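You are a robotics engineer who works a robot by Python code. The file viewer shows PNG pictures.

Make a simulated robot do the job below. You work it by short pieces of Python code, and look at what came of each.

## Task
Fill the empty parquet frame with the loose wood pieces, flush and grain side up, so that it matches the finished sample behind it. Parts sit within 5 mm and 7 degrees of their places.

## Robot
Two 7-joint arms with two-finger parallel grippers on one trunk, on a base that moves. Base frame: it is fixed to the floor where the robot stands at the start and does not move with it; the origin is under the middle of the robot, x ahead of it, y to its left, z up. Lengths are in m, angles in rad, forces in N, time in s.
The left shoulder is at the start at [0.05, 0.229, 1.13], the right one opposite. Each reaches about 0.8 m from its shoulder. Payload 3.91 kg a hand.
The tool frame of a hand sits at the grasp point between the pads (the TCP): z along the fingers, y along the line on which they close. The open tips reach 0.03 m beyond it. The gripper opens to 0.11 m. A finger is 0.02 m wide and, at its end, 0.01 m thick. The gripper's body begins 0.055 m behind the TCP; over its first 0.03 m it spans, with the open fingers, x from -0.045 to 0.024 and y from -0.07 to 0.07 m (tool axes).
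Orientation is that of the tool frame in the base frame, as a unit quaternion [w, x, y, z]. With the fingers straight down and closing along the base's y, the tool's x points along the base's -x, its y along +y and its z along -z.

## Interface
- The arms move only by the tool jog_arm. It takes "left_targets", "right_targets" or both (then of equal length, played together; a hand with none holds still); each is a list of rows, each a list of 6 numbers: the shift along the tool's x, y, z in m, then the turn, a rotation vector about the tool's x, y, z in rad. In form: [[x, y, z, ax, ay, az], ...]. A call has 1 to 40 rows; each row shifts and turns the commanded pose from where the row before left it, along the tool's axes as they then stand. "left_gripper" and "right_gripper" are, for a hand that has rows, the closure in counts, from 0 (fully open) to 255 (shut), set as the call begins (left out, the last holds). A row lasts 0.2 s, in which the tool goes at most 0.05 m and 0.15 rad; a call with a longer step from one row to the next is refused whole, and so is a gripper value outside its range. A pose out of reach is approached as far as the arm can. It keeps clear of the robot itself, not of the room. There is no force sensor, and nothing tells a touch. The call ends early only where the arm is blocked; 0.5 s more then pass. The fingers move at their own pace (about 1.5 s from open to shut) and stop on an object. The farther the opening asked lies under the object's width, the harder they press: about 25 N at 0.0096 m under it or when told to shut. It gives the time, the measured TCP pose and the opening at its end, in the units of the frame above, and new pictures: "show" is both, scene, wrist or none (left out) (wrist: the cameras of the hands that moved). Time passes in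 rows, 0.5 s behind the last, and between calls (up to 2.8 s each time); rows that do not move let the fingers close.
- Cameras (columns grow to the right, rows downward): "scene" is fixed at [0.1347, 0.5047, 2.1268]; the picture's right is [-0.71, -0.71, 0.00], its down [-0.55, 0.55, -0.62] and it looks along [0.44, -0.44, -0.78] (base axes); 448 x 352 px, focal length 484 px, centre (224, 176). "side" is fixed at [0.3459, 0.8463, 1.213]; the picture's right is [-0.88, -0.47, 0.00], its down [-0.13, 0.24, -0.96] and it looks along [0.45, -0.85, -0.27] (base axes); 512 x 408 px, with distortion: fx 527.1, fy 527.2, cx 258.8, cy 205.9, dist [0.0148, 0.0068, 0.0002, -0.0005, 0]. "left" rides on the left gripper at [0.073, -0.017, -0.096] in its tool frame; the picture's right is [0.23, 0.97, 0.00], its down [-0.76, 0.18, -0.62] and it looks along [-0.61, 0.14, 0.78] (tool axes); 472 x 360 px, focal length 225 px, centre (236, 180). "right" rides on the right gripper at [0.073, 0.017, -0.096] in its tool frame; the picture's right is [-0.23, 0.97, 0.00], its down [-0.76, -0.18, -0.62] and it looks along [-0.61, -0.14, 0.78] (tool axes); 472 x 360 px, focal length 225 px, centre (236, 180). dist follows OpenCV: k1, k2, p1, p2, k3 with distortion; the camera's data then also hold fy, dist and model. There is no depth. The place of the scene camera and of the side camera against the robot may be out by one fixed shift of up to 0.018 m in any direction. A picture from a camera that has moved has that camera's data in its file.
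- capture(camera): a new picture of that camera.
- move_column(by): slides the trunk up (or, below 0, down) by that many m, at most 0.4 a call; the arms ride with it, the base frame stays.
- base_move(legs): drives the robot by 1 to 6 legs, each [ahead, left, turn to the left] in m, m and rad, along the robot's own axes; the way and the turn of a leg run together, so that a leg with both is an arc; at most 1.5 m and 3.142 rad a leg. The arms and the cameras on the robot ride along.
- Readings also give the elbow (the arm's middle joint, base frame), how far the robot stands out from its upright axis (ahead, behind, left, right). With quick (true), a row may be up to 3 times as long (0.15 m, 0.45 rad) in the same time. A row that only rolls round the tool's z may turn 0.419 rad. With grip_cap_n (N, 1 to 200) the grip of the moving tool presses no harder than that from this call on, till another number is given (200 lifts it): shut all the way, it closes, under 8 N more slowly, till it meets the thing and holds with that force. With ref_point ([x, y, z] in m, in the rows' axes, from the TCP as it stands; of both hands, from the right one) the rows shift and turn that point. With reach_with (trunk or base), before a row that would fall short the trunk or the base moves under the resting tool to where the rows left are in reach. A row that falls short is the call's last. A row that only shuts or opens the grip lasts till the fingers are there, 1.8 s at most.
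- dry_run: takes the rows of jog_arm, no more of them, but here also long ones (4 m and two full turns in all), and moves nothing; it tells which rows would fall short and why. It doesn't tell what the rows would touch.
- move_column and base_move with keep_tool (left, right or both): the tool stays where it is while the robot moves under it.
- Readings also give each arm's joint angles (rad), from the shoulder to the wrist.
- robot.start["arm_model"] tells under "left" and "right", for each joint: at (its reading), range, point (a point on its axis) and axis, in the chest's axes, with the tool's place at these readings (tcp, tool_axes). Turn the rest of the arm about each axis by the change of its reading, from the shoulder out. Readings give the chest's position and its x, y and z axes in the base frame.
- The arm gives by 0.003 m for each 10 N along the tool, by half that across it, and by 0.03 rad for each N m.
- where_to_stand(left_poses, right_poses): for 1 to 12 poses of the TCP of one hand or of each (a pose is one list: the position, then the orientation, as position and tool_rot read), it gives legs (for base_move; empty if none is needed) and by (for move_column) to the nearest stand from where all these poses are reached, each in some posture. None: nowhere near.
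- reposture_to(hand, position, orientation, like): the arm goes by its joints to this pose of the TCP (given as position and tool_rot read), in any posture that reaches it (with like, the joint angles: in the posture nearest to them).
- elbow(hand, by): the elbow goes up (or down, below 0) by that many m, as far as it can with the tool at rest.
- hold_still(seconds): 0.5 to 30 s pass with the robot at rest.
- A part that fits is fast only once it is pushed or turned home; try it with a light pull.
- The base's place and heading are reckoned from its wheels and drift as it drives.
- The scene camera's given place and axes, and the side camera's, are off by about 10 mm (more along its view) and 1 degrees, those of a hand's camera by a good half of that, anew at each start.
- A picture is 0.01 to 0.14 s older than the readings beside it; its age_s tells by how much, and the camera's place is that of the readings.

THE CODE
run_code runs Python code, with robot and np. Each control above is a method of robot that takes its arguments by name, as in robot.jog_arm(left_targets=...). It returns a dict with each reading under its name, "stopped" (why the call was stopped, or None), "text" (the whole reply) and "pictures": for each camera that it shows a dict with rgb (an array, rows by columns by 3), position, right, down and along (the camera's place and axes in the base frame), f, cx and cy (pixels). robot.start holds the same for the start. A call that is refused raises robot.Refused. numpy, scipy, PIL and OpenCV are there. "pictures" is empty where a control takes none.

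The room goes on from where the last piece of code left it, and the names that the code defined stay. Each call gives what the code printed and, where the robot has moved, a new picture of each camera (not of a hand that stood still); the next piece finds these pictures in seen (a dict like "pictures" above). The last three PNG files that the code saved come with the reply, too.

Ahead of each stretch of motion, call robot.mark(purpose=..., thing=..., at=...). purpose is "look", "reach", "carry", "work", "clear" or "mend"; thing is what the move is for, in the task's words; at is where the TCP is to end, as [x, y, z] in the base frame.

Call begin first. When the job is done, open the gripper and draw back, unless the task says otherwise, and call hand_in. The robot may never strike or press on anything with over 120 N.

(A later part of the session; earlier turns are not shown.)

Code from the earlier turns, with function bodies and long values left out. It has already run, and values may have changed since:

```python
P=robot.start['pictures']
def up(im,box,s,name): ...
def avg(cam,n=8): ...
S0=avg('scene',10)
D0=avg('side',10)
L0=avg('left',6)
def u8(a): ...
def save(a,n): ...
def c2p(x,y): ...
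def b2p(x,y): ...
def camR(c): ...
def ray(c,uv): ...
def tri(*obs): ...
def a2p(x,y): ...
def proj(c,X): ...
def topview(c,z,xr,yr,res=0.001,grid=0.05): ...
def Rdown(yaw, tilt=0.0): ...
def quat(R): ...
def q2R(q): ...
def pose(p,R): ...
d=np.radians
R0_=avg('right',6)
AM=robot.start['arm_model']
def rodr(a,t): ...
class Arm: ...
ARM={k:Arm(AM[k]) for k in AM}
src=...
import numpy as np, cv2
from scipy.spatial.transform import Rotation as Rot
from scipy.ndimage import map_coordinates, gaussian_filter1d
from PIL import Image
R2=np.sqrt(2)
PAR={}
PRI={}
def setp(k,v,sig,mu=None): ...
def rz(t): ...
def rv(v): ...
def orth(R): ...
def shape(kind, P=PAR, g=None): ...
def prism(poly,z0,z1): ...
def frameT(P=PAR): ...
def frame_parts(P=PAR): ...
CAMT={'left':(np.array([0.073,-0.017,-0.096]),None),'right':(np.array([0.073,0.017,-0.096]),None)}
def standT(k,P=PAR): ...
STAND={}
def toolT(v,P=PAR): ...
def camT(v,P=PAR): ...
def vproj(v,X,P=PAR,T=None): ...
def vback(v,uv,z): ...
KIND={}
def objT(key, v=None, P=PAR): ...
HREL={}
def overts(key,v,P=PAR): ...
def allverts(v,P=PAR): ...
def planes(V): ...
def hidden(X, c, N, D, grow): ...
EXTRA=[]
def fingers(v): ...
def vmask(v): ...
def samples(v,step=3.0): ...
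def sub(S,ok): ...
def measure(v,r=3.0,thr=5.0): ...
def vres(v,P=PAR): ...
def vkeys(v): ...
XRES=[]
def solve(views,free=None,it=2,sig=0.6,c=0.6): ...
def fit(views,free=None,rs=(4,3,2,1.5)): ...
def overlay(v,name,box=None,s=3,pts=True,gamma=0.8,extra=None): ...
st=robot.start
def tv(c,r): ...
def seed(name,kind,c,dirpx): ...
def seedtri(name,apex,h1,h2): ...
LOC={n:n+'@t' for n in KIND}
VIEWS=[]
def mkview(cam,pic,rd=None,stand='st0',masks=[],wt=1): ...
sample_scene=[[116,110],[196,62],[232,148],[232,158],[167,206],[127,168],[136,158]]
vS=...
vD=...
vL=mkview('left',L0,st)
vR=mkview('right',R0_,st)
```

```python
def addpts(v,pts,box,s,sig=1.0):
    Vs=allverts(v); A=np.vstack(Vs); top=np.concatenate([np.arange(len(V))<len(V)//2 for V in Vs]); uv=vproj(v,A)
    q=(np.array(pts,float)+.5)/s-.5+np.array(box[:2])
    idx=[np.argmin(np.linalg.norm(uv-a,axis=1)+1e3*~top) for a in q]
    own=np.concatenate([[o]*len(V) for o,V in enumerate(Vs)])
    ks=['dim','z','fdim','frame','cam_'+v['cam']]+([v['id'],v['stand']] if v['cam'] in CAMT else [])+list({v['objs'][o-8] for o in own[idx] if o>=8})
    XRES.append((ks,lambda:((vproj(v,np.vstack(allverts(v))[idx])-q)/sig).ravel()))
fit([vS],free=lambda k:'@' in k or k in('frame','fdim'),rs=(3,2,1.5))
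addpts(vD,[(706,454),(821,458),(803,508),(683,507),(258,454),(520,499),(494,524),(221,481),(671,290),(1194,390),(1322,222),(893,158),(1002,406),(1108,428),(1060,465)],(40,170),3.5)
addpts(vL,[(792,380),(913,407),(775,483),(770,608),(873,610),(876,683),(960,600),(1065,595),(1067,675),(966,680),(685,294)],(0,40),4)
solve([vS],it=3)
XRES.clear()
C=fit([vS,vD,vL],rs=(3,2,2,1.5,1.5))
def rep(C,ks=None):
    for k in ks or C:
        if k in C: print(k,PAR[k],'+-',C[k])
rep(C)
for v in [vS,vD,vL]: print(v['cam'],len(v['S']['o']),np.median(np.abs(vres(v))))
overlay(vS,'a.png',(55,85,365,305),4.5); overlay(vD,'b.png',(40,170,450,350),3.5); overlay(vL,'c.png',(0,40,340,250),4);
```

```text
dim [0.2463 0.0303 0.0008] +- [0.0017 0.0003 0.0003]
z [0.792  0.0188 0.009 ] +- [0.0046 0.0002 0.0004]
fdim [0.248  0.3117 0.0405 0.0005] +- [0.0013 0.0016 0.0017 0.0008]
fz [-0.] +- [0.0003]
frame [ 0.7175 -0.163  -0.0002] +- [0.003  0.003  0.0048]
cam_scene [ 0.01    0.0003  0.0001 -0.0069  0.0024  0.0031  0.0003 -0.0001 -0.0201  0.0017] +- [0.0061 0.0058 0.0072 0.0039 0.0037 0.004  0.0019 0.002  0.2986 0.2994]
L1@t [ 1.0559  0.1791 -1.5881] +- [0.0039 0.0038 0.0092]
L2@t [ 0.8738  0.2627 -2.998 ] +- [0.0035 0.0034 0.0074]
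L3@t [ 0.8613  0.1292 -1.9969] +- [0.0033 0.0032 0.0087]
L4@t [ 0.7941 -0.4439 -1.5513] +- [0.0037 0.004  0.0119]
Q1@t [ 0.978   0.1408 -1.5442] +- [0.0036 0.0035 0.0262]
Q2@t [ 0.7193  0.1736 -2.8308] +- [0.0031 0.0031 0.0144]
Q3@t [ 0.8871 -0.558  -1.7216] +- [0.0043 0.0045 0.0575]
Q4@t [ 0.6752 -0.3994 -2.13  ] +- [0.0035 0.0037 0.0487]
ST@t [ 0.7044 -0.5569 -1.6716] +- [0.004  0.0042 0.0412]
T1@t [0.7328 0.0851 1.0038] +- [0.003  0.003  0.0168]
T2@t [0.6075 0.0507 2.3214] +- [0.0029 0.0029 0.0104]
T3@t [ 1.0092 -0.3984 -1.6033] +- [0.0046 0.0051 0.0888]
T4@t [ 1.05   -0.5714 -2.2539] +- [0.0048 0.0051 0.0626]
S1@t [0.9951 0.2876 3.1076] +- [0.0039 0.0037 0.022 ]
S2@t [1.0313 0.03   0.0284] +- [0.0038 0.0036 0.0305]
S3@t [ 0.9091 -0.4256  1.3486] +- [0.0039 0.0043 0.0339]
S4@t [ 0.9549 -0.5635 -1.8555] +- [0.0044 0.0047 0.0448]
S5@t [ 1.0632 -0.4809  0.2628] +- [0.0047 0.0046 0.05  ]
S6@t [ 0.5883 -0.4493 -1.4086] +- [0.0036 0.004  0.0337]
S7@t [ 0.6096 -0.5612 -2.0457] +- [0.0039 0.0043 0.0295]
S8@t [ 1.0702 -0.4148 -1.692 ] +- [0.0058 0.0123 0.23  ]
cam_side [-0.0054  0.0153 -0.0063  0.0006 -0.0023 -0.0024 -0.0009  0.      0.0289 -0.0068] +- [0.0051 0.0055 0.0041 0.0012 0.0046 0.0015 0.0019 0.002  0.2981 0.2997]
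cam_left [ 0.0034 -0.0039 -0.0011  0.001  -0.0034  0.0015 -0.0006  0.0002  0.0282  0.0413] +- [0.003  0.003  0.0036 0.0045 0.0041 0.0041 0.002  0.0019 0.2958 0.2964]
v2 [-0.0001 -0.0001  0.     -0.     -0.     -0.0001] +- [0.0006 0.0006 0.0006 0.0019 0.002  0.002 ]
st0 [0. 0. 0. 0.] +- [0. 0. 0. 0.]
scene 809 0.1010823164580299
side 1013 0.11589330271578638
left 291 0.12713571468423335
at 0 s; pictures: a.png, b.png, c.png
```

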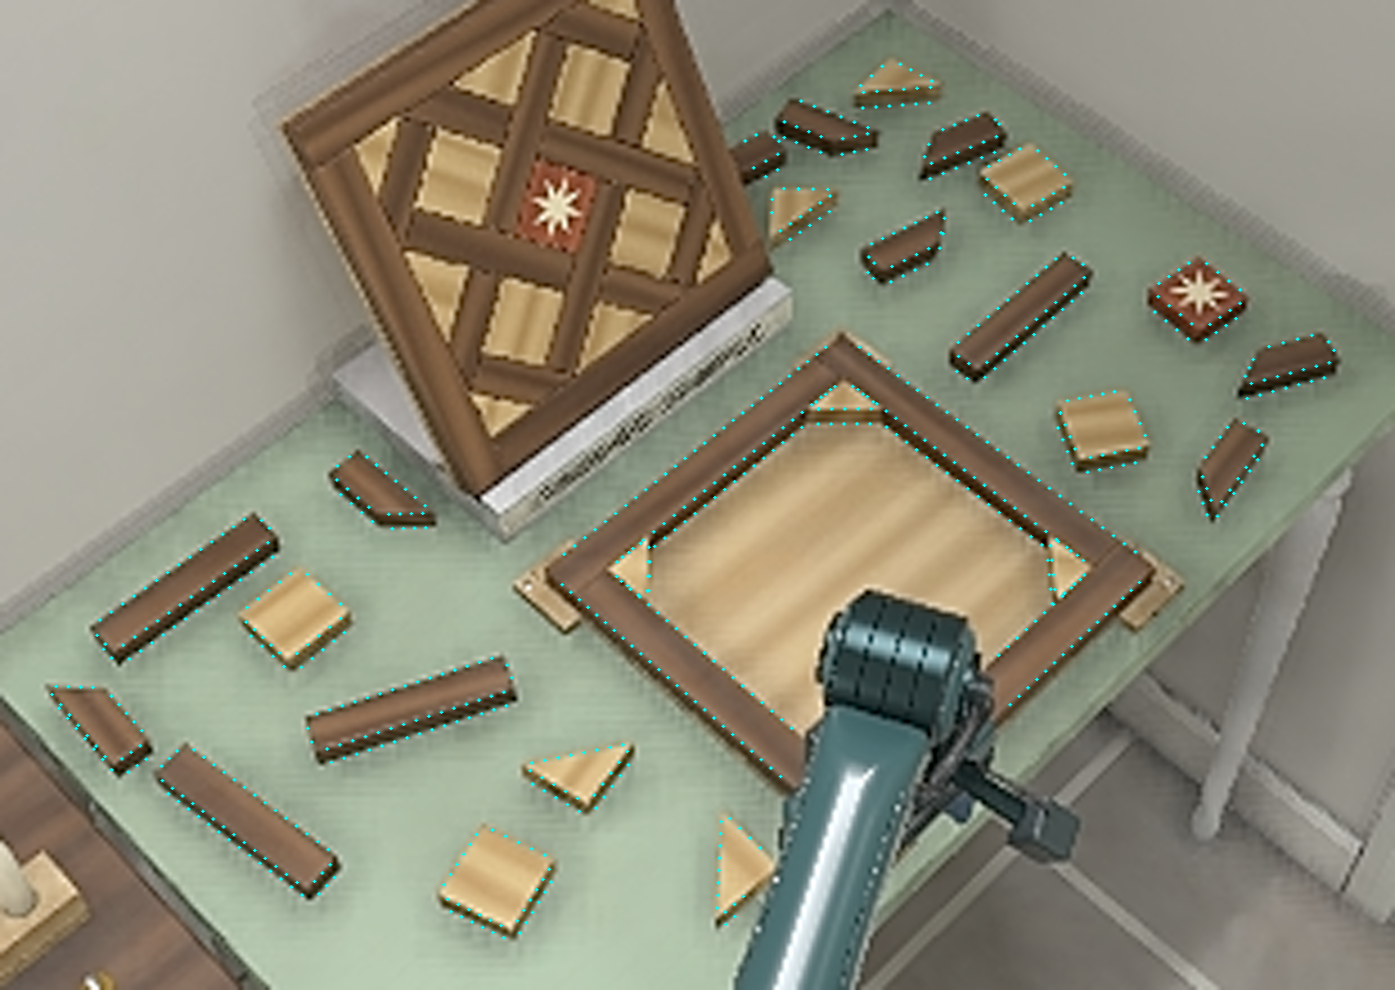

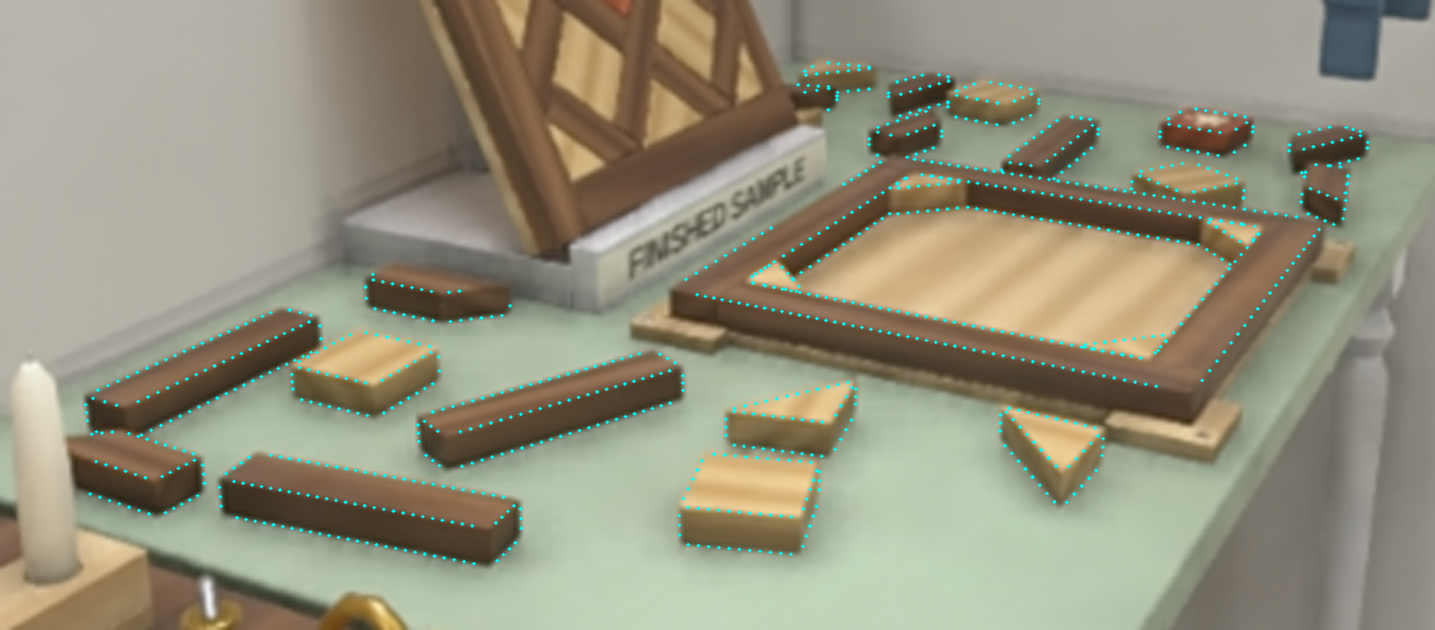

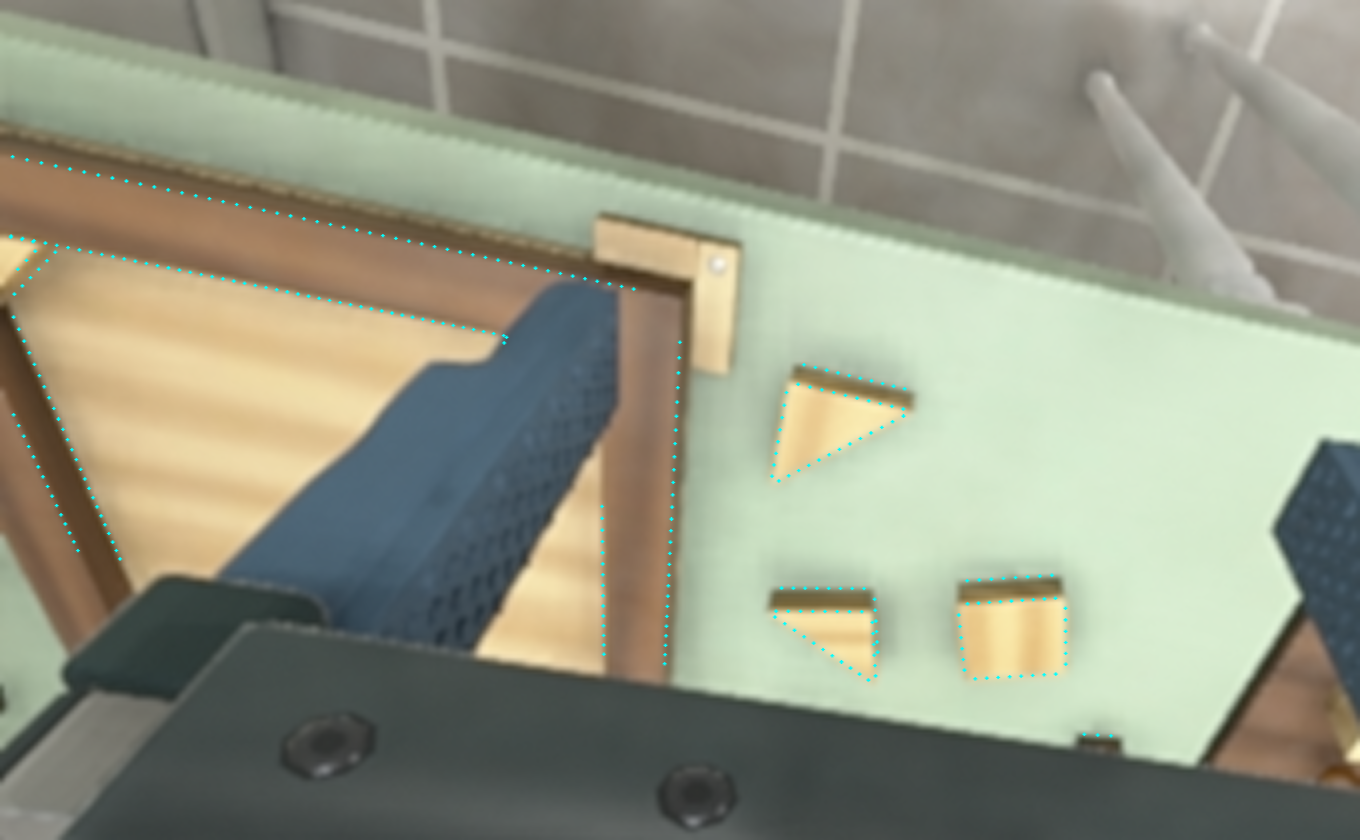

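```python
def vray(v,uv):
    R,t=camT(v); X=vback(v,uv,0.0 if v['cam']!='side' else 0.0); c=PAR['cam_'+v['cam']]; f=v['f']*(1+c[6])
    x=(uv[0]-v['cx']-c[8])/f;y=(uv[1]-v['cy']-c[9])/f; k=1+(c[7]+v.get('k1',0))*(x*x+y*y)
    dd=R@np.array([x/k,y/k,1]); return t,dd/np.linalg.norm(dd)
def vtri(*obs):
    A=np.zeros((3,3));b=np.zeros(3)
    for v,uv in obs:
        o,dd=vray(v,uv); M=np.eye(3)-np.outer(dd,dd); A+=M;b+=M@o
    X=np.linalg.solve(A,b); return X,[round(float(np.linalg.norm(np.cross(X-vray(v,uv)[0],vray(v,uv)[1]))),4) for v,uv in obs]
zt=PAR['z'][0]
for n,a in [('table far right',(812,150)),('near right',(1298,462)),('far left',(0,730)),('left edge',(340,1110)),('far edge',(300,508)),('stand FL bottom',(470,620)),('stand FR bottom',(724,425))]:
    print(n,vback(vS,a2p(*a),zt))
for n,a,b in [('sample TL',(277,255),(335,78)),('sample TLback',(268,250),(316,84)),('sample TR',(584,62),(577,44)),('sampleBL',(445,577),(517,480)),('stand back left top',(316,468),(324,460)),('lip left',(467,597),(541,487)),('lip right',(724,397),(738,381))]:
    print(n,vtri((vS,a2p(*a)),(vD,b2p(*b))))
# wall corner
o1,d1=vray(vS,a2p(820,60)); o2,d2=vray(vD,b2p(712,150))
t=np.linalg.solve(np.c_[d1[:2],-d2[:2]],(o2-o1)[:2]); print('wall corner',o1+t[0]*d1,o2+t[1]*d2)
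print('door floor',[vback(vR,(np.array(a)+.5)/3-.5,0) for a in[(625,10),(660,155),(680,240),(738,345),(1258,237),(1125,35),(1250,15)]])
print('floor scene',[vback(vS,(np.array(a)+.5)/5-.5+[300,120],0) for a in[(112,755),(268,812),(320,850),(430,915),(545,1015)]])
print('left cam floor',[vback(vL,(np.array(a)+.5)/3-.5,0) for a in[(212,22),(203,125),(823,182),(893,147)]])
def toolpt(v,uv,ax,val):
    o,dd=vray(v,uv); Rt,pt=toolT(v); o=Rt.T@(o-pt); dd=Rt.T@dd; return o+dd*(val-o[ax])/dd[ax]
c3=lambda a:(np.array(a)+.5)/3-.5
print('housing L',[toolpt(vL,c3(a),0,0.024) for a in[(182,590),(1305,760),(15,790)]])
print('housing R',[toolpt(vR,c3(a),0,0.024) for a in[(1255,648)]])
print('tips L',[toolpt(vL,c3(a),2,0.03) for a in[(463,338),(463,415),(995,452),(955,517)]])
print('tips R',[toolpt(vR,c3(a),2,0.03) for a in[(470,485),(503,547),(974,382),(972,457)]])
up(u8(D0['rgb']),(390,0,512,200),6,'a.png')
overlay(vL,'b.png',(0,90,472,290),3,extra=[V[:4] for V in fingers(vL)]+[V[[0,4,7,3]] for V in fingers(vL)]+[V[[1,5,4,0]] for V in fingers(vL)]);
```

```text
table far right [ 1.1198 -0.6455  0.792 ]
near right [ 0.5329 -0.6472  0.792 ]
far left [1.1153 0.3208 0.792 ]
left edge [0.6773 0.3248 0.792 ]
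far edge [1.1235 0.0109 0.792 ]
stand FL bottom [ 0.9281 -0.0154  0.792 ]
stand FR bottom [ 0.9265 -0.3182  0.792 ]
sample TL (array([ 1.0913, -0.0089,  1.1079]), [0.0017, 0.0017])
sample TLback (array([ 1.1074, -0.0095,  1.1024]), [0.0, 0.0])
sample TR (array([ 1.0852, -0.3164,  1.1137]), [0.0019, 0.0019])
sampleBL (array([ 0.9504, -0.0139,  0.8322]), [0.0013, 0.0013])
stand back left top (array([ 1.1301, -0.0174,  0.8167]), [0.0004, 0.0004])
lip left (array([ 0.9264, -0.0133,  0.8302]), [0.0016, 0.0016])
lip right (array([ 0.9251, -0.3164,  0.8328]), [0.0002, 0.0002])
wall corner [ 1.1312 -0.6629  0.8908] [ 1.1312 -0.6629  0.9786]
door floor [array([ 0.0831, -0.6617,  0.    ]), array([ 0.2629, -0.6623,  0.    ]), array([ 0.3893, -0.6636,  0.    ]), array([ 0.5876, -0.6066,  0.    ]), array([0.6019, 0.2661, 0.    ]), array([0.269 , 0.0131, 0.    ]), array([0.2849, 0.1783, 0.    ])]
floor scene [array([ 0.568 , -0.5962,  0.    ]), array([ 0.4256, -0.653 ,  0.    ]), array([ 0.368 , -0.6555,  0.    ]), array([ 0.2583, -0.6733,  0.    ]), array([ 0.1316, -0.665 ,  0.    ])]
left cam floor [array([ 0.5731, -0.5965,  0.    ]), array([ 0.7063, -0.6369,  0.    ]), array([0.573 , 0.2823, 0.    ]), array([0.5046, 0.3695, 0.    ])]
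housing L [array([ 0.024 , -0.0593, -0.051 ]), array([ 0.024 ,  0.0631, -0.0508]), array([ 0.024 , -0.0585, -0.0713])]
housing R [array([ 0.024 ,  0.0504, -0.0592])]
tips L [array([ 0.0163, -0.0565,  0.03  ]), array([-0.0007, -0.0565,  0.03  ]), array([0.0159, 0.0565, 0.03  ]), array([-0.0023,  0.0559,  0.03  ])]
tips R [array([ 0.003 , -0.0542,  0.03  ]), array([-0.0154, -0.0543,  0.03  ]), array([0.0031, 0.0555, 0.03  ]), array([-0.0149,  0.0553,  0.03  ])]
at 0 s; pictures: a.png, b.png
```

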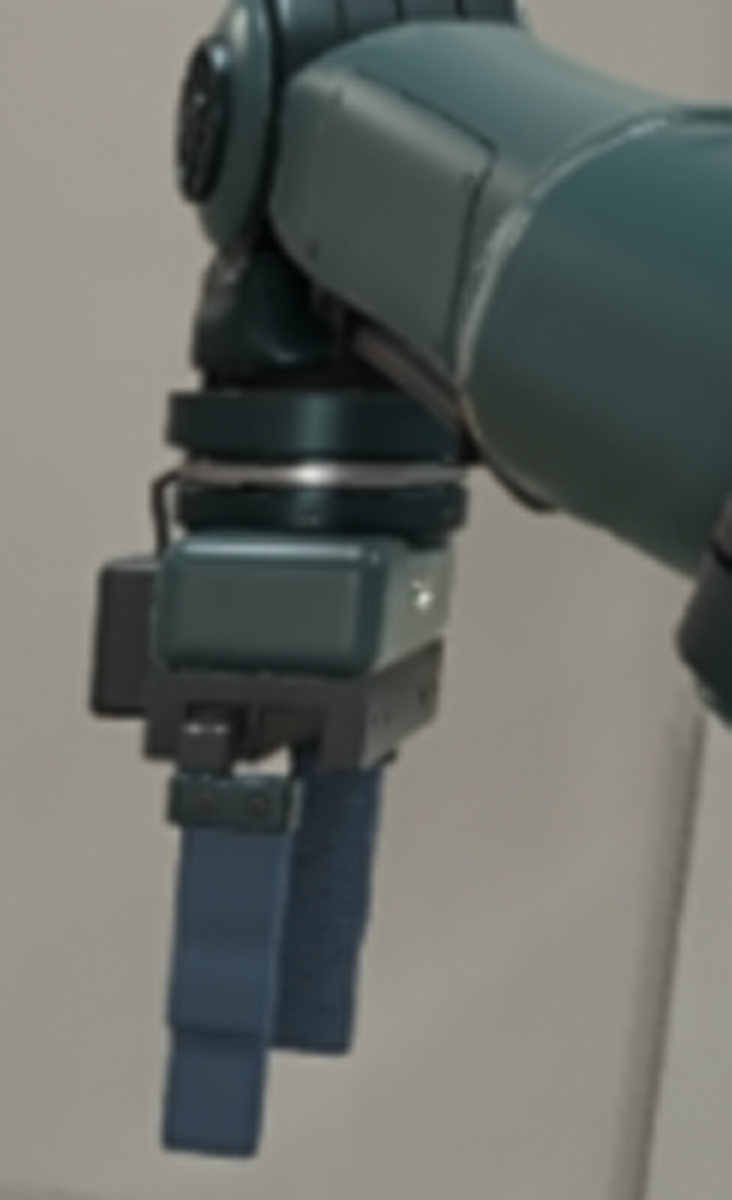

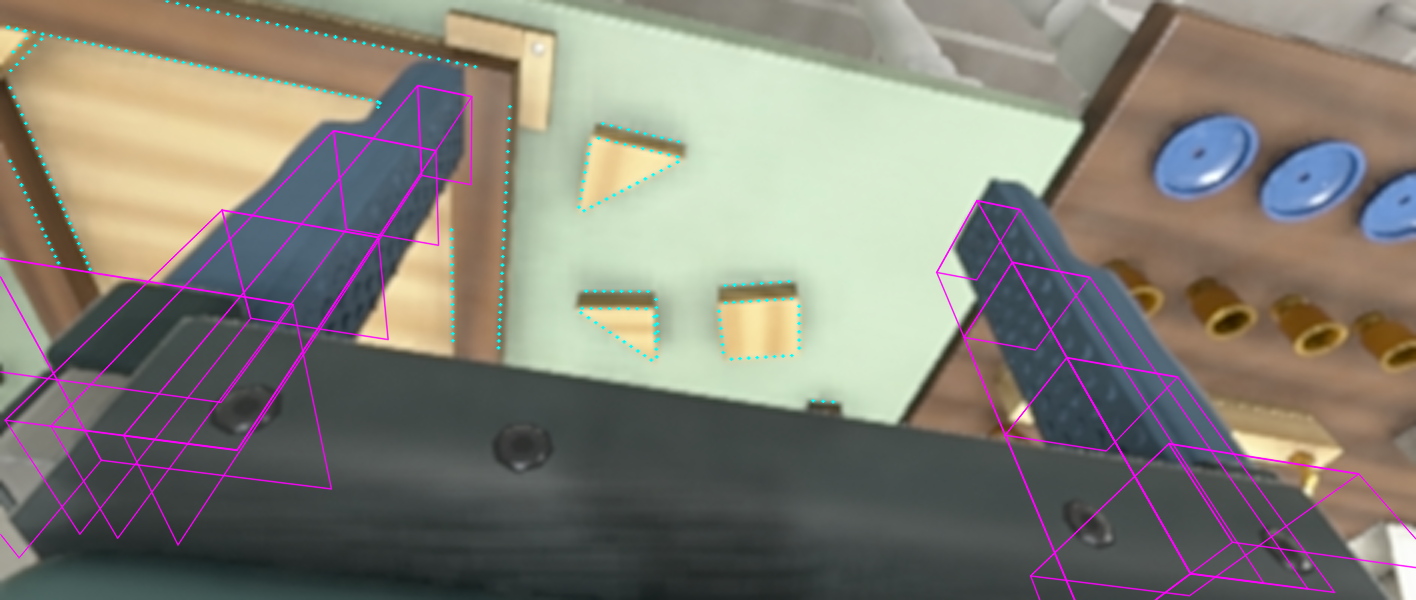

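```python
setp('fing',[0.0097,0.0003,0.0297],[0.0005,0.0005,0.0004])
def fpts(spec,w,P=PAR):
    hx,dy,zt=P['fing']; s,e,t=spec.T
    y=s*(w/2+dy)
    X=np.where((e==0)[:,None],np.c_[-hx+0*t,y,t],np.where((e==1)[:,None],np.c_[t,y,zt+0*t],np.c_[hx+0*t,y+s*t,zt+0*t]))
    return X
def tproj(v,X):
    c=PAR['cam_'+v['cam']]; p0,R0=CAMT[v['cam']]
    return vproj(v,X,T=(R0@rv(c[3:6]),p0+c[:3]))
def fmeasure(v,r=2.5):
    spec=[]
    for s in(1,-1):
        spec+=[(s,0,t) for t in np.linspace(-0.025,0.027,18)]+[(s,1,t) for t in np.linspace(-0.007,0.007,8)]+[(s,2,t) for t in np.linspace(0.002,0.005,3)]
    spec=np.array(spec); uv=tproj(v,fpts(spec,v['w'])); sp2=spec.copy(); sp2[:,2]+=1e-4
    tg=tproj(v,fpts(sp2,v['w']))-uv; tg/=np.linalg.norm(tg,axis=1)[:,None]; n=np.c_[-tg[:,1],tg[:,0]]
    ss=np.arange(-r-2,r+2.01,0.25); pts=uv[:,None,None,:]+ss[None,:,None,None]*n[:,None,None,:]+np.array([-1,0,1])[None,None,:,None]*tg[:,None,None,:]
    pr=np.stack([map_coordinates(v['rgb'][...,ch],[pts[...,1],pts[...,0]],order=3).mean(2) for ch in range(3)],-1)
    gr=np.linalg.norm(gaussian_filter1d(pr,2.4,axis=1,order=1),axis=2)*4
    k=np.clip((gr*(np.abs(ss)<=r)).argmax(1),1,len(ss)-2); ar=np.arange(len(k)); g0,g1,g2=gr[ar,k-1],gr[ar,k],gr[ar,k+1]
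    s=ss[k]+np.clip(0.25*0.5*(g0-g2)/np.minimum(g0-2*g1+g2,-1e-6),-.3,.3)
    body=(192+ (uv[:,0]-61)*0.152) if v['cam']=='left' else (211+(418-uv[:,0])*0.135)
    ok=(g1>15)&(np.abs(s)<r-0.2)&(uv[:,1]<body-4)
    v['F']=(spec[ok],(uv+s[:,None]*n)[ok],n[ok])
def fres(v):
    spec,q,n=v['F']; r=((tproj(v,fpts(spec,v['w']))-q)*n).sum(1); return r
def frob(v,sig=0.7):
    r=fres(v); return np.sign(r)*np.sqrt(0.5*np.log1p(r*r/0.5))/sig
def addf(v): XRES.append((['fing','cam_'+v['cam']],lambda:frob(v)))
# coarse start from picked tip corners
for v,pts in((vL,[(463,338),(463,415),(995,452),(955,517)]),(vR,[(470,485),(503,547),(974,382),(972,457)])):
    X=np.array([[0.009,-0.055,0.03],[-0.009,-0.055,0.03],[0.009,0.055,0.03],[-0.009,0.055,0.03]]); q=np.array([c3(a) for a in pts])
    XRES.append((['cam_'+v['cam']],lambda v=v,X=X,q=q:((tproj(v,X)-q)/0.7).ravel()))
solve([vS,vD,vL],it=2); XRES.clear()
for v in(vL,vR): fmeasure(v,3.5); addf(v)
for r in(3,2,2):
    C=fit([vS,vD,vL],rs=(2,))
    for v in(vL,vR): fmeasure(v,r)
rep(C,['dim','z','fdim','frame','cam_left','cam_right','cam_scene','cam_side','fing'])
print(fres(vL),fres(vR))
print('housing L',[toolpt(vL,c3(a),0,0.024) for a in[(182,590),(1305,760),(15,790)]])
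print('housing R',[toolpt(vR,c3(a),0,0.024) for a in[(1255,648)]])
for v,n in((vL,'a.png'),(vR,'b.png')):
    overlay(v,n,(0,90,472,290),3,extra=[V[:4] for V in fingers(v)]+[V[[0,4,7,3]] for V in fingers(v)]+[V[[1,5,4,0]] for V in fingers(v)]);
```

```text
dim [0.2455 0.0302 0.0008] +- [0.0017 0.0003 0.0003]
z [0.7936 0.0187 0.0088] +- [0.0027 0.0002 0.0004]
fdim [0.2471 0.3105 0.0404 0.0005] +- [0.0012 0.0015 0.0017 0.0008]
frame [ 0.7239 -0.1615 -0.001 ] +- [0.0019 0.0016 0.0034]
cam_left [-0.004  -0.0035 -0.0007 -0.0012 -0.0029  0.0013 -0.0004 -0.0002  0.0035  0.0432] +- [0.0007 0.0005 0.0012 0.004  0.0034 0.0019 0.0019 0.0018 0.2932 0.2962]
cam_right [ 0.0067 -0.0017 -0.0026  0.0039  0.0066 -0.0014 -0.0002 -0.     -0.0356  0.0082] +- [0.0009 0.0008 0.0012 0.0054 0.0048 0.0021 0.002  0.002  0.2979 0.2991]
cam_scene [ 0.0176 -0.0006 -0.0033 -0.0065  0.002   0.0036  0.0006 -0.0001 -0.0194  0.0011] +- [0.0051 0.0048 0.0066 0.0039 0.0032 0.0029 0.0019 0.002  0.2986 0.2994]
cam_side [ 0.0024  0.0131 -0.0062  0.0006 -0.0022 -0.0021 -0.0009  0.      0.0261 -0.0087] +- [0.0031 0.0044 0.0024 0.0011 0.0031 0.0012 0.0019 0.002  0.2981 0.2997]
fing [0.0097 0.0004 0.0297] +- [0.0001 0.0004 0.0004]
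[-0.1067  0.0058  0.1266  0.035   0.1379  0.0905  0.0996  0.1039 -0.0271  0.0306 -0.1483 -0.1967 -0.2924 -0.2503 -0.2626 -0.0264  0.0167  0.1201  0.0656
 -0.0249  0.0829  0.048  -0.0174 -0.5104 -0.2739 -0.0087 -0.1165 -0.4854  0.0311 -0.1008 -0.3227  0.0427 -0.1052  0.0122 -0.0047 -0.3168 -0.036   0.1166
 -0.2561  0.2339 -0.0292 -0.1753  0.1071  0.2295  0.202   0.2275  0.1897  0.2098  0.1662  0.116   0.2257 -0.686  -0.5779 -0.5863] [-0.2276 -0.1219 -0.0994 -0.0071 -0.2184  0.1543 -0.0964 -0.1899  0.0821  0.002  -0.1094  0.0985  0.2121 -0.1706  0.252   0.219   0.0547 -0.041  -0.0469
 -0.1872  0.0701 -0.0329  0.3114  0.3745 -0.4288 -0.1952 -0.1128 -0.1591 -0.2309 -0.0607 -0.1384 -0.0908 -0.0165 -0.0304  0.0256  0.0478  0.1039  0.101
  0.1266  0.086   0.1221  0.1784  0.3244  0.1812  0.0017  0.0365 -0.0174 -0.0715 -0.061  -0.1155 -0.171  -0.0528  0.1681 -0.0665 -0.0975]
housing L [array([ 0.024 , -0.0534, -0.0572]), array([ 0.024 ,  0.0518, -0.057 ]), array([ 0.024 , -0.0527, -0.0746])]
housing R [array([ 0.024 ,  0.054 , -0.0566])]
at 0 s; pictures: a.png, b.png
```

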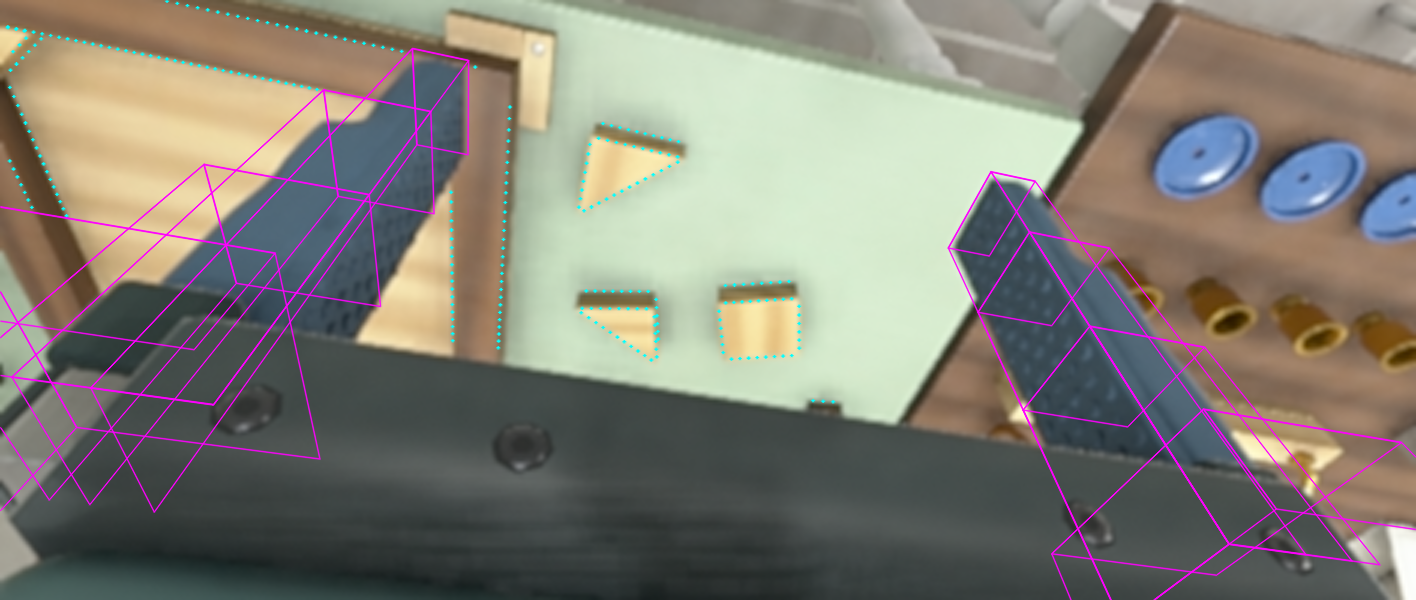

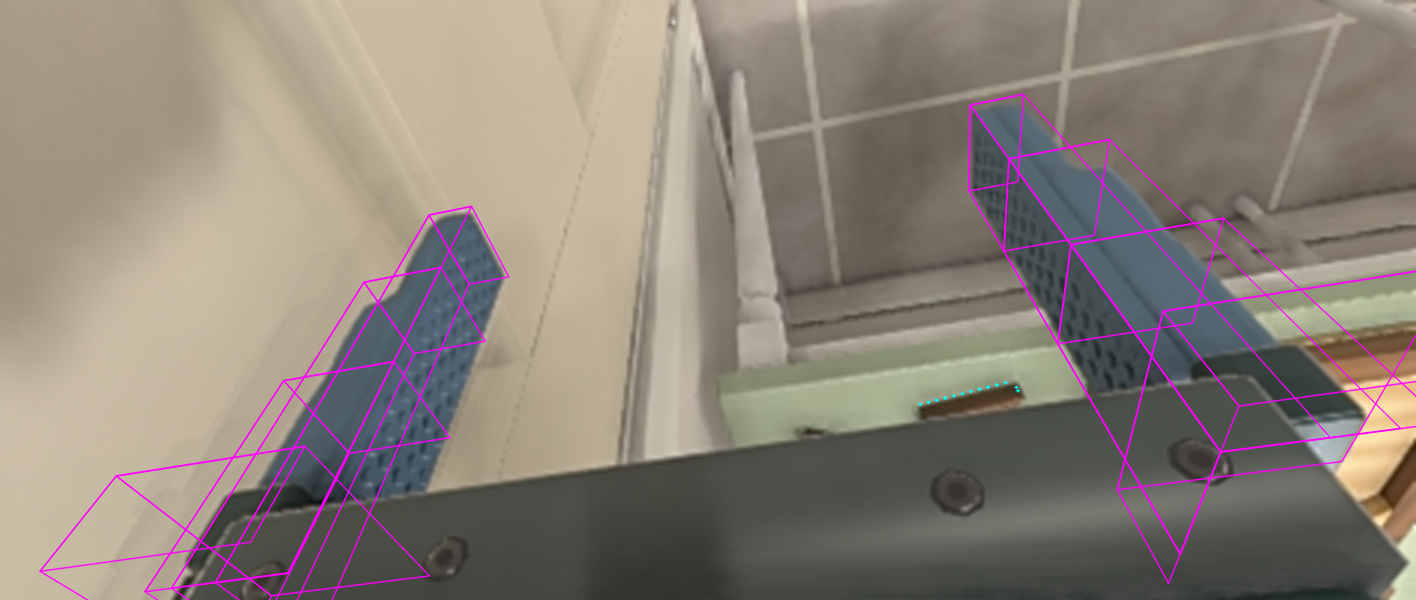

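```python
src2=r'''
def fingers(v):
    Rt,pt=toolT(v); w=v['w']/2; out=[]
    for s in(1,-1):
        for (x,t,z0,z1) in [(0.010,0.010,-0.055,0.030),(0.010,0.017,-0.055,0.003),(0.010,0.019,-0.055,-0.022),(0.013,0.022,-0.055,-0.044)]:
            y=sorted([s*w,s*(w+t)])
            out.append(prism(np.array([[x,y[0]],[x,y[1]],[-x,y[1]],[-x,y[0]]]),z0,z1)@Rt.T+pt)
    return out
CUR={'stand':'st0','rd':robot.start}
YAW={'left':0.0,'right':0.0}
def cnt(w): return int(np.clip(round(255*(1-w/0.11)),0,255))
def meas(h,world=True):
    rd=CUR['rd']; p=np.array(rd[h+'_position']); R=q2R(rd[h+'_tool_rot'])
    if world:
        Rs,t=standT(CUR['stand']); return Rs@p+t,Rs@R
    return p,R
def yawof(R,near=0.0):
    y=np.arctan2(R[1,1],R[0,1])-np.pi/2; return y+2*np.pi*round((near-y)/2/np.pi)
def bez(Cp,u):
    from scipy.special import comb
    n=len(Cp)-1; B=np.array([comb(n,k)*u**k*(1-u)**(n-k) for k in range(n+1)]).T; return B@np.array(Cp)
def mkpath(p0,R0,y0,p1,R1,y1,up0=0.0,up1=0.0,mid=None,N=400):
    # flowing path: leaves upward by up0, arrives downward from up1; turning goes with the travel
    u=np.linspace(0,1,N); z=np.array([0,0,1.])
    up0=up0*z if np.isscalar(up0) else np.array(up0); up1=up1*z if np.isscalar(up1) else np.array(up1)
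    Cp=[p0,p0+up0,p0+up0]+([] if mid is None else list(mid))+[p1+up1,p1+up1,p1]
    if not up0.any() and not up1.any() and mid is None: Ps=p0+(p1-p0)*u[:,None]; s=u
    else: Ps=bez(Cp,u); s=10*u**3-15*u**4+6*u**5
    A=rz(-y0)@R0; B=rz(-y1)@R1; dv=Rot.from_matrix(B@A.T).as_rotvec()
    Rs=Rot.from_rotvec(np.outer(y0+(y1-y0)*s,z))*Rot.from_rotvec(np.outer(s,dv))*Rot.from_matrix(A)
    return Ps,Rs
def timed(path,vmax=0.046,wmax=0.14,n=None,ramp=2.0):
    Ps,Rs=path; dl=np.linalg.norm(np.diff(Ps,axis=0),axis=1); da=(Rs[1:]*Rs[:-1].inv()).magnitude()
    c=np.r_[0,np.cumsum(((dl/vmax)**4+(da/wmax)**4)**.25+1e-9)]; T=c[-1]
    n=n or max(2,int(np.ceil(T+ramp)))
    t=np.linspace(0,n,50*n+1); r=min(ramp,n/2); vel=np.minimum(1,np.minimum(t,n-t)/r); S=np.cumsum(vel); S=(S-S[0])/(S[-1]-S[0])*T
    idx=np.interp(S[::50],c,np.arange(len(c)))
    from scipy.spatial.transform import Slerp
    return np.array([np.interp(idx,np.arange(len(c)),Ps[:,k]) for k in range(3)]).T,Slerp(np.arange(len(c)),Rs)(np.clip(idx,0,len(c)-1))
def torows(tp):
    Ps,Rs=tp; M=Rs.as_matrix()
    return [[round(float(x),6) for x in np.r_[M[i].T@(Ps[i+1]-Ps[i]),Rot.from_matrix(M[i].T@M[i+1]).as_rotvec()]] for i in range(len(Ps)-1)]
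def boxpts(lo,hi,st=0.01):
    g=[np.linspace(a,b,max(2,int(np.ceil((b-a)/st))+1)) for a,b in zip(lo,hi)]
    X=np.stack(np.meshgrid(*g,indexing='ij'),-1).reshape(-1,3)
    return X[((X<=np.array(lo)+1e-9)|(X>=np.array(hi)-1e-9)).any(1)]
def handpts(h,w):
    cy=-0.017 if h=='left' else 0.017; a=np.linspace(0,2*np.pi,24)
    body=np.vstack([boxpts((-0.045,-0.054,-0.12),(0.026,0.054,-0.055)),boxpts((-0.02,-w/2-0.02,-0.075),(0.02,w/2+0.02,-0.044)),boxpts((0.02,cy-0.02,-0.125),(0.098,cy+0.02,-0.08))]+[np.c_[0.046*np.cos(a),0.046*np.sin(a),0*a+z] for z in np.linspace(-0.235,-0.12,8)])
    fg=np.vstack([boxpts((-0.01,min(s*w/2,s*(w/2+t)),z0),(0.01,max(s*w/2,s*(w/2+t)),z1),0.004) for s in(1,-1) for t,z0,z1 in((0.01,0.003,0.03),(0.018,-0.044,0.003))])
    return body,fg
def sdist(X,V):
    N,D=planes(V); return (X@N.T-D).max(1)
def obstacles():
    fy=PAR['frame'][1]; zt=PAR['z'][0]; ox=PAR['frame'][0]-0.7175
    b=np.array([0.950+ox,0,zt+0.040]); t=np.array([1.089+ox,0,zt+0.320]); e=(t-b)/np.linalg.norm(t-b); nrm=np.array([-e[2],0,e[0]])
    pl=prism(np.array([[0,-0.157],[0.315,-0.157],[0.315,0.157],[0,0.157]]),-0.028,0.001)@np.array([e,[0,1,0],nrm])+b+[0,fy,0]
    st=prism(np.array([[0.925+ox,fy-0.155],[1.14,fy-0.155],[1.14,fy+0.155],[0.925+ox,fy+0.155]]),zt,zt+0.04)
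    return dict(panel=pl,stand=st)
WALL=[1.135,-0.66]
def clearance(h,tp,w,skip=(),held=None):
    body,fg=handpts(h,w); out={}
    O=obstacles(); O.update({'frame%d'%i:V for i,V in enumerate(frame_parts())})
    O.update({n:overts(k,None) for n,k in LOC.items() if k and n not in skip and k.split('@')[1][0]!='h'})
    Ps,Rs=tp; M=Rs.as_matrix(); X0=np.vstack([body,fg]+([] if held is None else [held]))
    def put(k,val,i):
        if k not in out or val<out[k][0]: out[k]=(round(float(val),4),i)
    for i in range(len(Ps)):
        X=X0@M[i].T+Ps[i]
        put('wallx',WALL[0]-X[:,0].max(),i); put('wally',X[:,1].min()-WALL[1],i)
        low=X[X[:,2]<PAR['z'][0]+0.06]
        for n,V in O.items():
            Y=X if n in('panel',) else low
            if len(Y): put(n,sdist(Y,V).min(),i)
    return {k:v for k,v in sorted(out.items(),key=lambda a:a[1][0]) if v[0]<0.02}
def simarm(h,tp,q=None,base=None,null=0.05):
    rd=CUR['rd']; q=np.array(rd[h+'_joint angles'] if q is None else q); Ps,Rs=tp; M=Rs.as_matrix()
    if base is None:
        Rs_,t=standT(CUR['stand']); Rc=Rs_@np.array(rd['chest axes']).T; pc=Rs_@np.array(rd['chest position'])+t
    else: Rc=rz(base[2]); pc=np.array([base[0],base[1],base[3]])
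    out=[]
    for p,R in zip(Ps,M):
        q,e=ARM[h].ik(Rc.T@(p-pc),Rc.T@R,q,it=25,null=null); out.append(np.r_[q,e,Rc@ARM[h].fk(q)[2][3]+pc])
    return np.array(out)
LOG=[]
def jog(**kw):
    r=robot.jog_arm(**kw); CUR['rd']=r; LOG.append((kw,{k:v for k,v in r.items() if k!='pictures'}))
    if r['stopped']: print('STOPPED',r['stopped'],r['text'])
    return r
def status(h):
    rd=CUR['rd']; p,R=meas(h); print(h,'t',rd['time_s'],'p',p,'yaw %.2f'%np.degrees(yawof(R,YAW[h])),'z-axis',R[:,2],'w',rd[h+'_width'],'\n  q',rd[h+'_joint angles'],'elbow',rd[h+'_elbow'],'chest',rd['chest position'])
'''
open('mot.py','w').write(src2); exec(src2)
SL=np.array([0.33,-0.05,d(-31)])
def w2rel(p,S): return np.r_[rz(-S[2])[:2,:2]@(np.array(p[:2])-S[:2]),p[2]]
print({k:PAR[v] for k,v in LOC.items()})
pl=w2rel([0.85,0.10,0.97],SL); yl=d(66)-SL[2]
pr=w2rel([0.62,-0.44,0.99],SL); yr=d(148)-SL[2]
print(pl,pr)
pathL=mkpath(*meas('left'),0,pl,Rdown(yl),yl); pathR=mkpath(*meas('right'),0,pr,Rdown(yr),yr,mid=[np.array([0.33,-0.48,1.07])]*2)
tR=timed(pathR); n=len(tR[0])-1; tL=timed(pathL,n=n); print(n)
print(clearance('right',tR,0.11),clearance('left',tL,0.11))
print(simarm('right',tR)[::3]); print(simarm('left',tL)[::3])
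print(robot.dry_run(left_targets=torows(tL),right_targets=torows(tR))['text'])
```

```text
{'L1': array([ 1.0612,  0.1792, -1.5883]), 'L2': array([ 0.8797,  0.2626, -2.9987]), 'L3': array([ 0.8672,  0.1296, -1.9969]), 'L4': array([ 0.8001, -0.4412, -1.5516]), 'Q1': array([ 0.9836,  0.141 , -1.5443]), 'Q2': array([ 0.7257,  0.1738, -2.8315]), 'Q3': array([ 0.8928, -0.5549, -1.7238]), 'Q4': array([ 0.6816, -0.3969, -2.1264]), 'ST': array([ 0.7106, -0.5538, -1.6702]), 'T1': array([0.7391, 0.0859, 1.002 ]), 'T2': array([0.6143, 0.0515, 2.3214]), 'T3': array([ 1.0144, -0.3962, -1.6042]), 'T4': array([ 1.0548, -0.5685, -2.2444]), 'S1': array([1.0006, 0.2873, 3.1074]), 'S2': array([1.0367, 0.0307, 0.0291]), 'S3': array([ 0.9148, -0.4231,  1.3485]), 'S4': array([ 0.9603, -0.5605, -1.8564]), 'S5': array([ 1.0682, -0.4783,  0.262 ]), 'S6': array([ 0.5951, -0.4466, -1.4093]), 'S7': array([ 0.6163, -0.558 , -2.0459]), 'S8': array([ 1.0748, -0.4141, -1.6852])}
[0.3685 0.3964 0.97  ] [ 0.4494 -0.1849  0.99  ]
25
{'wally': (0.0184, 0)} {}
[[ 1.9902  0.187   1.3055  1.8928  1.1225  1.6035  1.0011  0.      0.3233 -0.3051  1.257 ]
 [ 2.0755  0.0553  1.4195  1.9224  1.0567  1.5047  0.8692  0.      0.319  -0.2654  1.2814]
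 [ 2.122  -0.0881  1.5386  1.9578  1.0284  1.4423  0.6123  0.      0.3147 -0.2212  1.2928]
 [ 2.1541 -0.2173  1.6507  1.9889  1.0225  1.3991  0.3421  0.      0.3076 -0.1812  1.2974]
 [ 2.1924 -0.3423  1.7765  2.0143  1.025   1.3565  0.0789  0.      0.2956 -0.1429  1.3002]
 [ 2.4166 -0.3714  2.1155  2.0277  0.8897  1.1615 -0.0561  0.0057  0.254  -0.132   1.3437]
 [ 2.5574 -0.3714  2.4247  2.0174  0.7789  1.021  -0.1799  0.0051  0.2251 -0.1283  1.3663]
 [ 2.5582 -0.3714  2.5356  1.9727  0.8094  0.9895 -0.3849  0.0523  0.2257 -0.1267  1.3651]
 [ 2.5079 -0.3714  2.5356  1.9122  0.9031  0.9933 -0.579   0.1405  0.2373 -0.1267  1.356 ]]
[[ 1.8096  0.437  -1.5023  1.5313 -1.3611  1.7474 -2.0214  0.      0.3313  0.3426  1.1994]
 [ 1.8951  0.5315 -1.6367  1.6233 -1.2889  1.6562 -1.8991  0.      0.3138  0.3694  1.2168]
 [ 1.9384  0.6659 -1.717   1.742  -1.2753  1.6065 -1.7127  0.      0.2905  0.4055  1.2189]
 [ 1.9541  0.8015 -1.7605  1.8398 -1.294   1.5888 -1.5366  0.      0.265   0.4386  1.2121]
 [ 1.9486  0.94   -1.778   1.9171 -1.3305  1.5926 -1.3745  0.      0.2367  0.4683  1.1991]
 [ 1.925   1.0795 -1.7745  1.9736 -1.3763  1.6087 -1.2295  0.      0.2053  0.4936  1.1826]
 [ 1.884   1.2165 -1.752   2.0085 -1.4256  1.6284 -1.103   0.      0.1715  0.5134  1.165 ]
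 [ 1.8247  1.3463 -1.7119  2.0214 -1.4738  1.6426 -0.994   0.      0.1367  0.5273  1.1491]
 [ 1.7486  1.4547 -1.6563  2.0135 -1.5131  1.6444 -0.9065  0.      0.1056  0.5351  1.1378]]
right hand would fall short: row 20, 21, 22, 23, 24, 25 (row 20: the arm would meet the robot's body; short by 0.016 m and 0.087 rad; another posture of the arm reaches the last pose; with reach_with the robot looks for a place from which the rows are in reach)
at 0 s; pictures: scene, side
```

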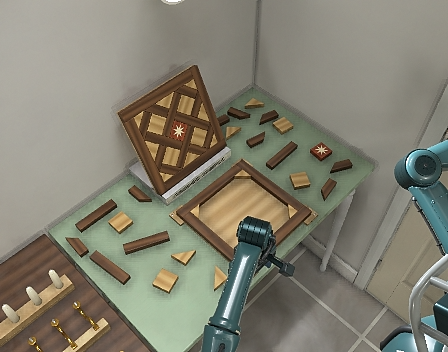

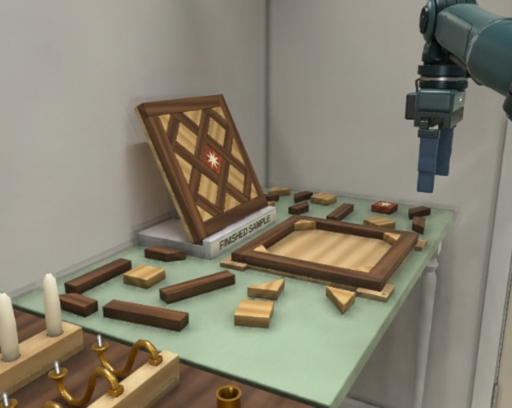

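```python
yr=d(58)-SL[2]; pr=w2rel([0.63,-0.44,1.0],SL)
chest=np.array([0,0,1.13])
qB,e=ARM['right'].ik(pr-chest,Rdown(yr),[1.7,0.8,-1.8,1.8,1.8,-1.5,0],null=0.0); print(qB,e,ARM['right'].fk(qB)[2][3]+chest)
qA,e=ARM['right'].ik(pr-chest,Rdown(yr),[1.7,0.8,-1.8,1.8,-1.3,1.5,2.5],null=0.0); print(qA,e,ARM['right'].fk(qA)[2][3]+chest)
pm=np.array([0.42,-0.38,1.08]); ym=d(40)
pathR=mkpath(*meas('right'),0,pm,Rdown(ym),ym); tL=timed(pathL); n=len(tL[0])-1; tR=timed(pathR,n=n); print(n)
s=simarm('right',tR); print(s[-1]); qm=s[-1,:7]
for qq in(qB,qA):
    print()
    for u in np.linspace(0,1,9):
        t,R,Ps,As=ARM['right'].fk(qm+(qq-qm)*u); print(t+chest,R[:,2],Ps[3]+chest,Ps[5]+chest)
print(robot.dry_run(left_targets=torows(tL),right_targets=torows(tR))['text'])
```

```text
[ 1.8154  0.7474 -1.6987  1.7789  1.7539 -1.5729 -0.5331] 3.383494022197347e-06 [ 0.2844 -0.4252  1.1858]
[ 1.8523  0.7432 -1.7469  1.7793 -1.3657  1.5448  2.6034] 4.770198019425681e-07 [ 0.2831 -0.4243  1.1936]
15
[ 2.3583 -0.3714  2.1064  1.743   0.8699  1.3234  1.3739  0.0036  0.266  -0.1321  1.3316]

[ 0.4186 -0.3825  1.0794] [ 0.      0.0063 -1.    ] [ 0.2655 -0.1326  1.332 ] [ 0.4186 -0.3837  1.2694]
[ 0.3469 -0.5809  1.1858] [ 0.1408 -0.5559 -0.8193] [ 0.2812 -0.1773  1.331 ] [ 0.3202 -0.4753  1.3415]
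[ 0.18   -0.6718  1.3555] [-0.1647 -0.9354 -0.3129] [ 0.2919 -0.2188  1.3247] [ 0.2113 -0.4941  1.415 ]
[ 0.0243 -0.5841  1.5451] [-0.5766 -0.7475  0.3298] [ 0.2993 -0.2564  1.3134] [ 0.1339 -0.4421  1.4824]
[-0.0013 -0.3528  1.6744] [-0.6324 -0.0502  0.773 ] [ 0.3046 -0.2909  1.297 ] [ 0.1189 -0.3433  1.5275]
[ 0.135  -0.1065  1.6636] [-0.2038  0.6788  0.7055] [ 0.3078 -0.3237  1.2753] [ 0.1737 -0.2355  1.5296]
[0.343  0.0196 1.492 ] [0.3424 0.9338 0.1041] [ 0.3073 -0.3566  1.2486] [ 0.2779 -0.1578  1.4723]
[ 0.4784 -0.024   1.2295] [ 0.4696  0.5955 -0.6518] [ 0.3004 -0.3905  1.218 ] [ 0.3892 -0.1371  1.3533]
[ 0.458  -0.1798  1.    ] [ 0.  0. -1.] [ 0.2844 -0.4252  1.1858] [ 0.458  -0.1798  1.19  ]

[ 0.4186 -0.3825  1.0794] [ 0.      0.0063 -1.    ] [ 0.2655 -0.1326  1.332 ] [ 0.4186 -0.3837  1.2694]
[ 0.2724 -0.5196  1.1652] [-0.2403 -0.2337 -0.9421] [ 0.2801 -0.1772  1.3322] [ 0.3181 -0.4752  1.3442]
[ 0.0971 -0.5358  1.2703] [-0.5763 -0.2296 -0.7843] [ 0.2899 -0.2184  1.3271] [ 0.2066 -0.4922  1.4193]
[-0.0256 -0.4305  1.3744] [-0.8053  0.0353 -0.5919] [ 0.2966 -0.2557  1.317 ] [ 0.1274 -0.4372  1.4869]
[-0.0356 -0.255   1.4425] [-0.778   0.4227 -0.4649] [ 0.3016 -0.2898  1.3018] [ 0.1122 -0.3353  1.5308]
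[ 0.0724 -0.0908  1.4385] [-0.5049  0.7119 -0.4882] [ 0.3048 -0.3224  1.2812] [ 0.1683 -0.2261  1.5312]
[ 0.2449 -0.0107  1.3461] [-0.157   0.7299 -0.6653] [ 0.3047 -0.3552  1.2554] [ 0.2748 -0.1494  1.4725]
[ 0.3973 -0.0465  1.1836] [ 0.0486  0.4508 -0.8913] [ 0.2984 -0.3893  1.2255] [ 0.3881 -0.1322  1.3529]
[ 0.458  -0.1798  1.    ] [ 0.  0. -1.] [ 0.2831 -0.4243  1.1936] [ 0.458  -0.1798  1.19  ]
every row is in reach
at 0 s; pictures: scene, side
```

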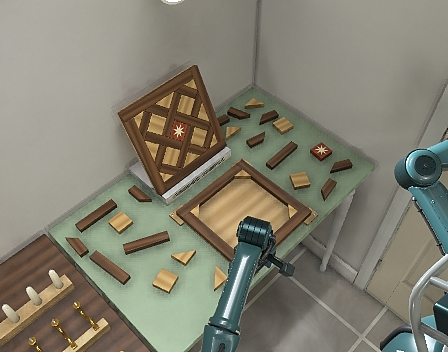

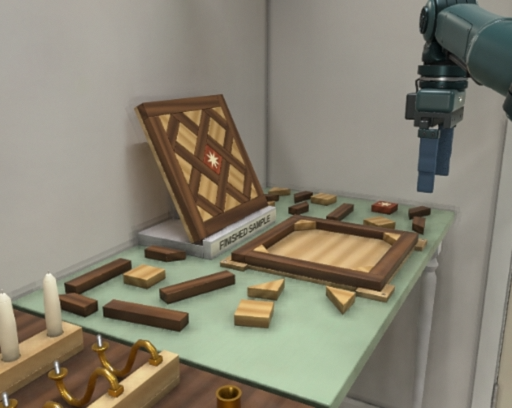

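```python
pm=np.array([0.50,-0.35,1.08]); ym=d(45)
pathR=mkpath(*meas('right'),0,pm,Rdown(ym),ym); tR=timed(pathR,n=n)
dr=robot.dry_run(left_targets=torows(tL),right_targets=torows(tR))['text']; print(dr)
if dr.startswith('every'):
    robot.mark(purpose='reach',thing='loose wood pieces',at=[float(x) for x in pl])
    r=jog(left_targets=torows(tL),right_targets=torows(tR),left_gripper=cnt(0.048),right_gripper=cnt(0.075))
    YAW['left']=yl; YAW['right']=ym
    print(r['text']); status('left'); status('right'); print(pl,pm,np.degrees(yl))
```

```text
every row is in reach
time_s: 3.5
left_position: [0.3677, 0.3973, 0.9676]
left_tool_rot: [0.002, 0.749, -0.662, 0.001]
left_width: 0.048
left_joint angles: [1.604, 1.466, -1.51, 2.011, -1.524, 1.653, -0.901]
left_elbow: [0.1006, 0.5366, 1.1339]
right_position: [0.499, -0.3513, 1.0798]
right_tool_rot: [-0.001, -0.383, 0.924, 0.0]
right_width: 0.0751
right_joint angles: [1.628, -0.408, 1.201, 1.435, 1.569, 1.967, 1.316]
right_elbow: [0.3402, -0.1229, 1.155]
left joints allow a turn about the tool's z of: [2.094, -3.84]
right joints allow a turn about the tool's z of: [1.571, -4.189]
trunk travel left (down, up): [-0.35, 0.153]
robot x, y, heading: [-0.0009, -0.0038, -0.001]
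stands out: [0.556, 0.295, 0.596, 0.412]
chest position: [0.0006, 0.0006, 1.1296]
chest axes: [[1.0, 0.0, -0.0001], [0.0, 1.0, -0.0001], [0.0001, 0.0001, 1.0]]
left t 3.5 p [0.3677 0.3973 0.9676] yaw 97.06 z-axis [-0.0012 -0.0043 -1.    ] w 0.048 
  q [1.604, 1.466, -1.51, 2.011, -1.524, 1.653, -0.901] elbow [0.1006, 0.5366, 1.1339] chest [0.0006, 0.0006, 1.1296]
right t 3.5 p [ 0.499  -0.3513  1.0798] yaw 45.03 z-axis [-0.0018 -0.0008 -1.    ] w 0.0751 
  q [1.628, -0.408, 1.201, 1.435, 1.569, 1.967, 1.316] elbow [0.3402, -0.1229, 1.155] chest [0.0006, 0.0006, 1.1296]
[0.3685 0.3964 0.97  ] [ 0.5  -0.35  1.08] 97.0
at 3 s; pictures: scene, right, left, side
```

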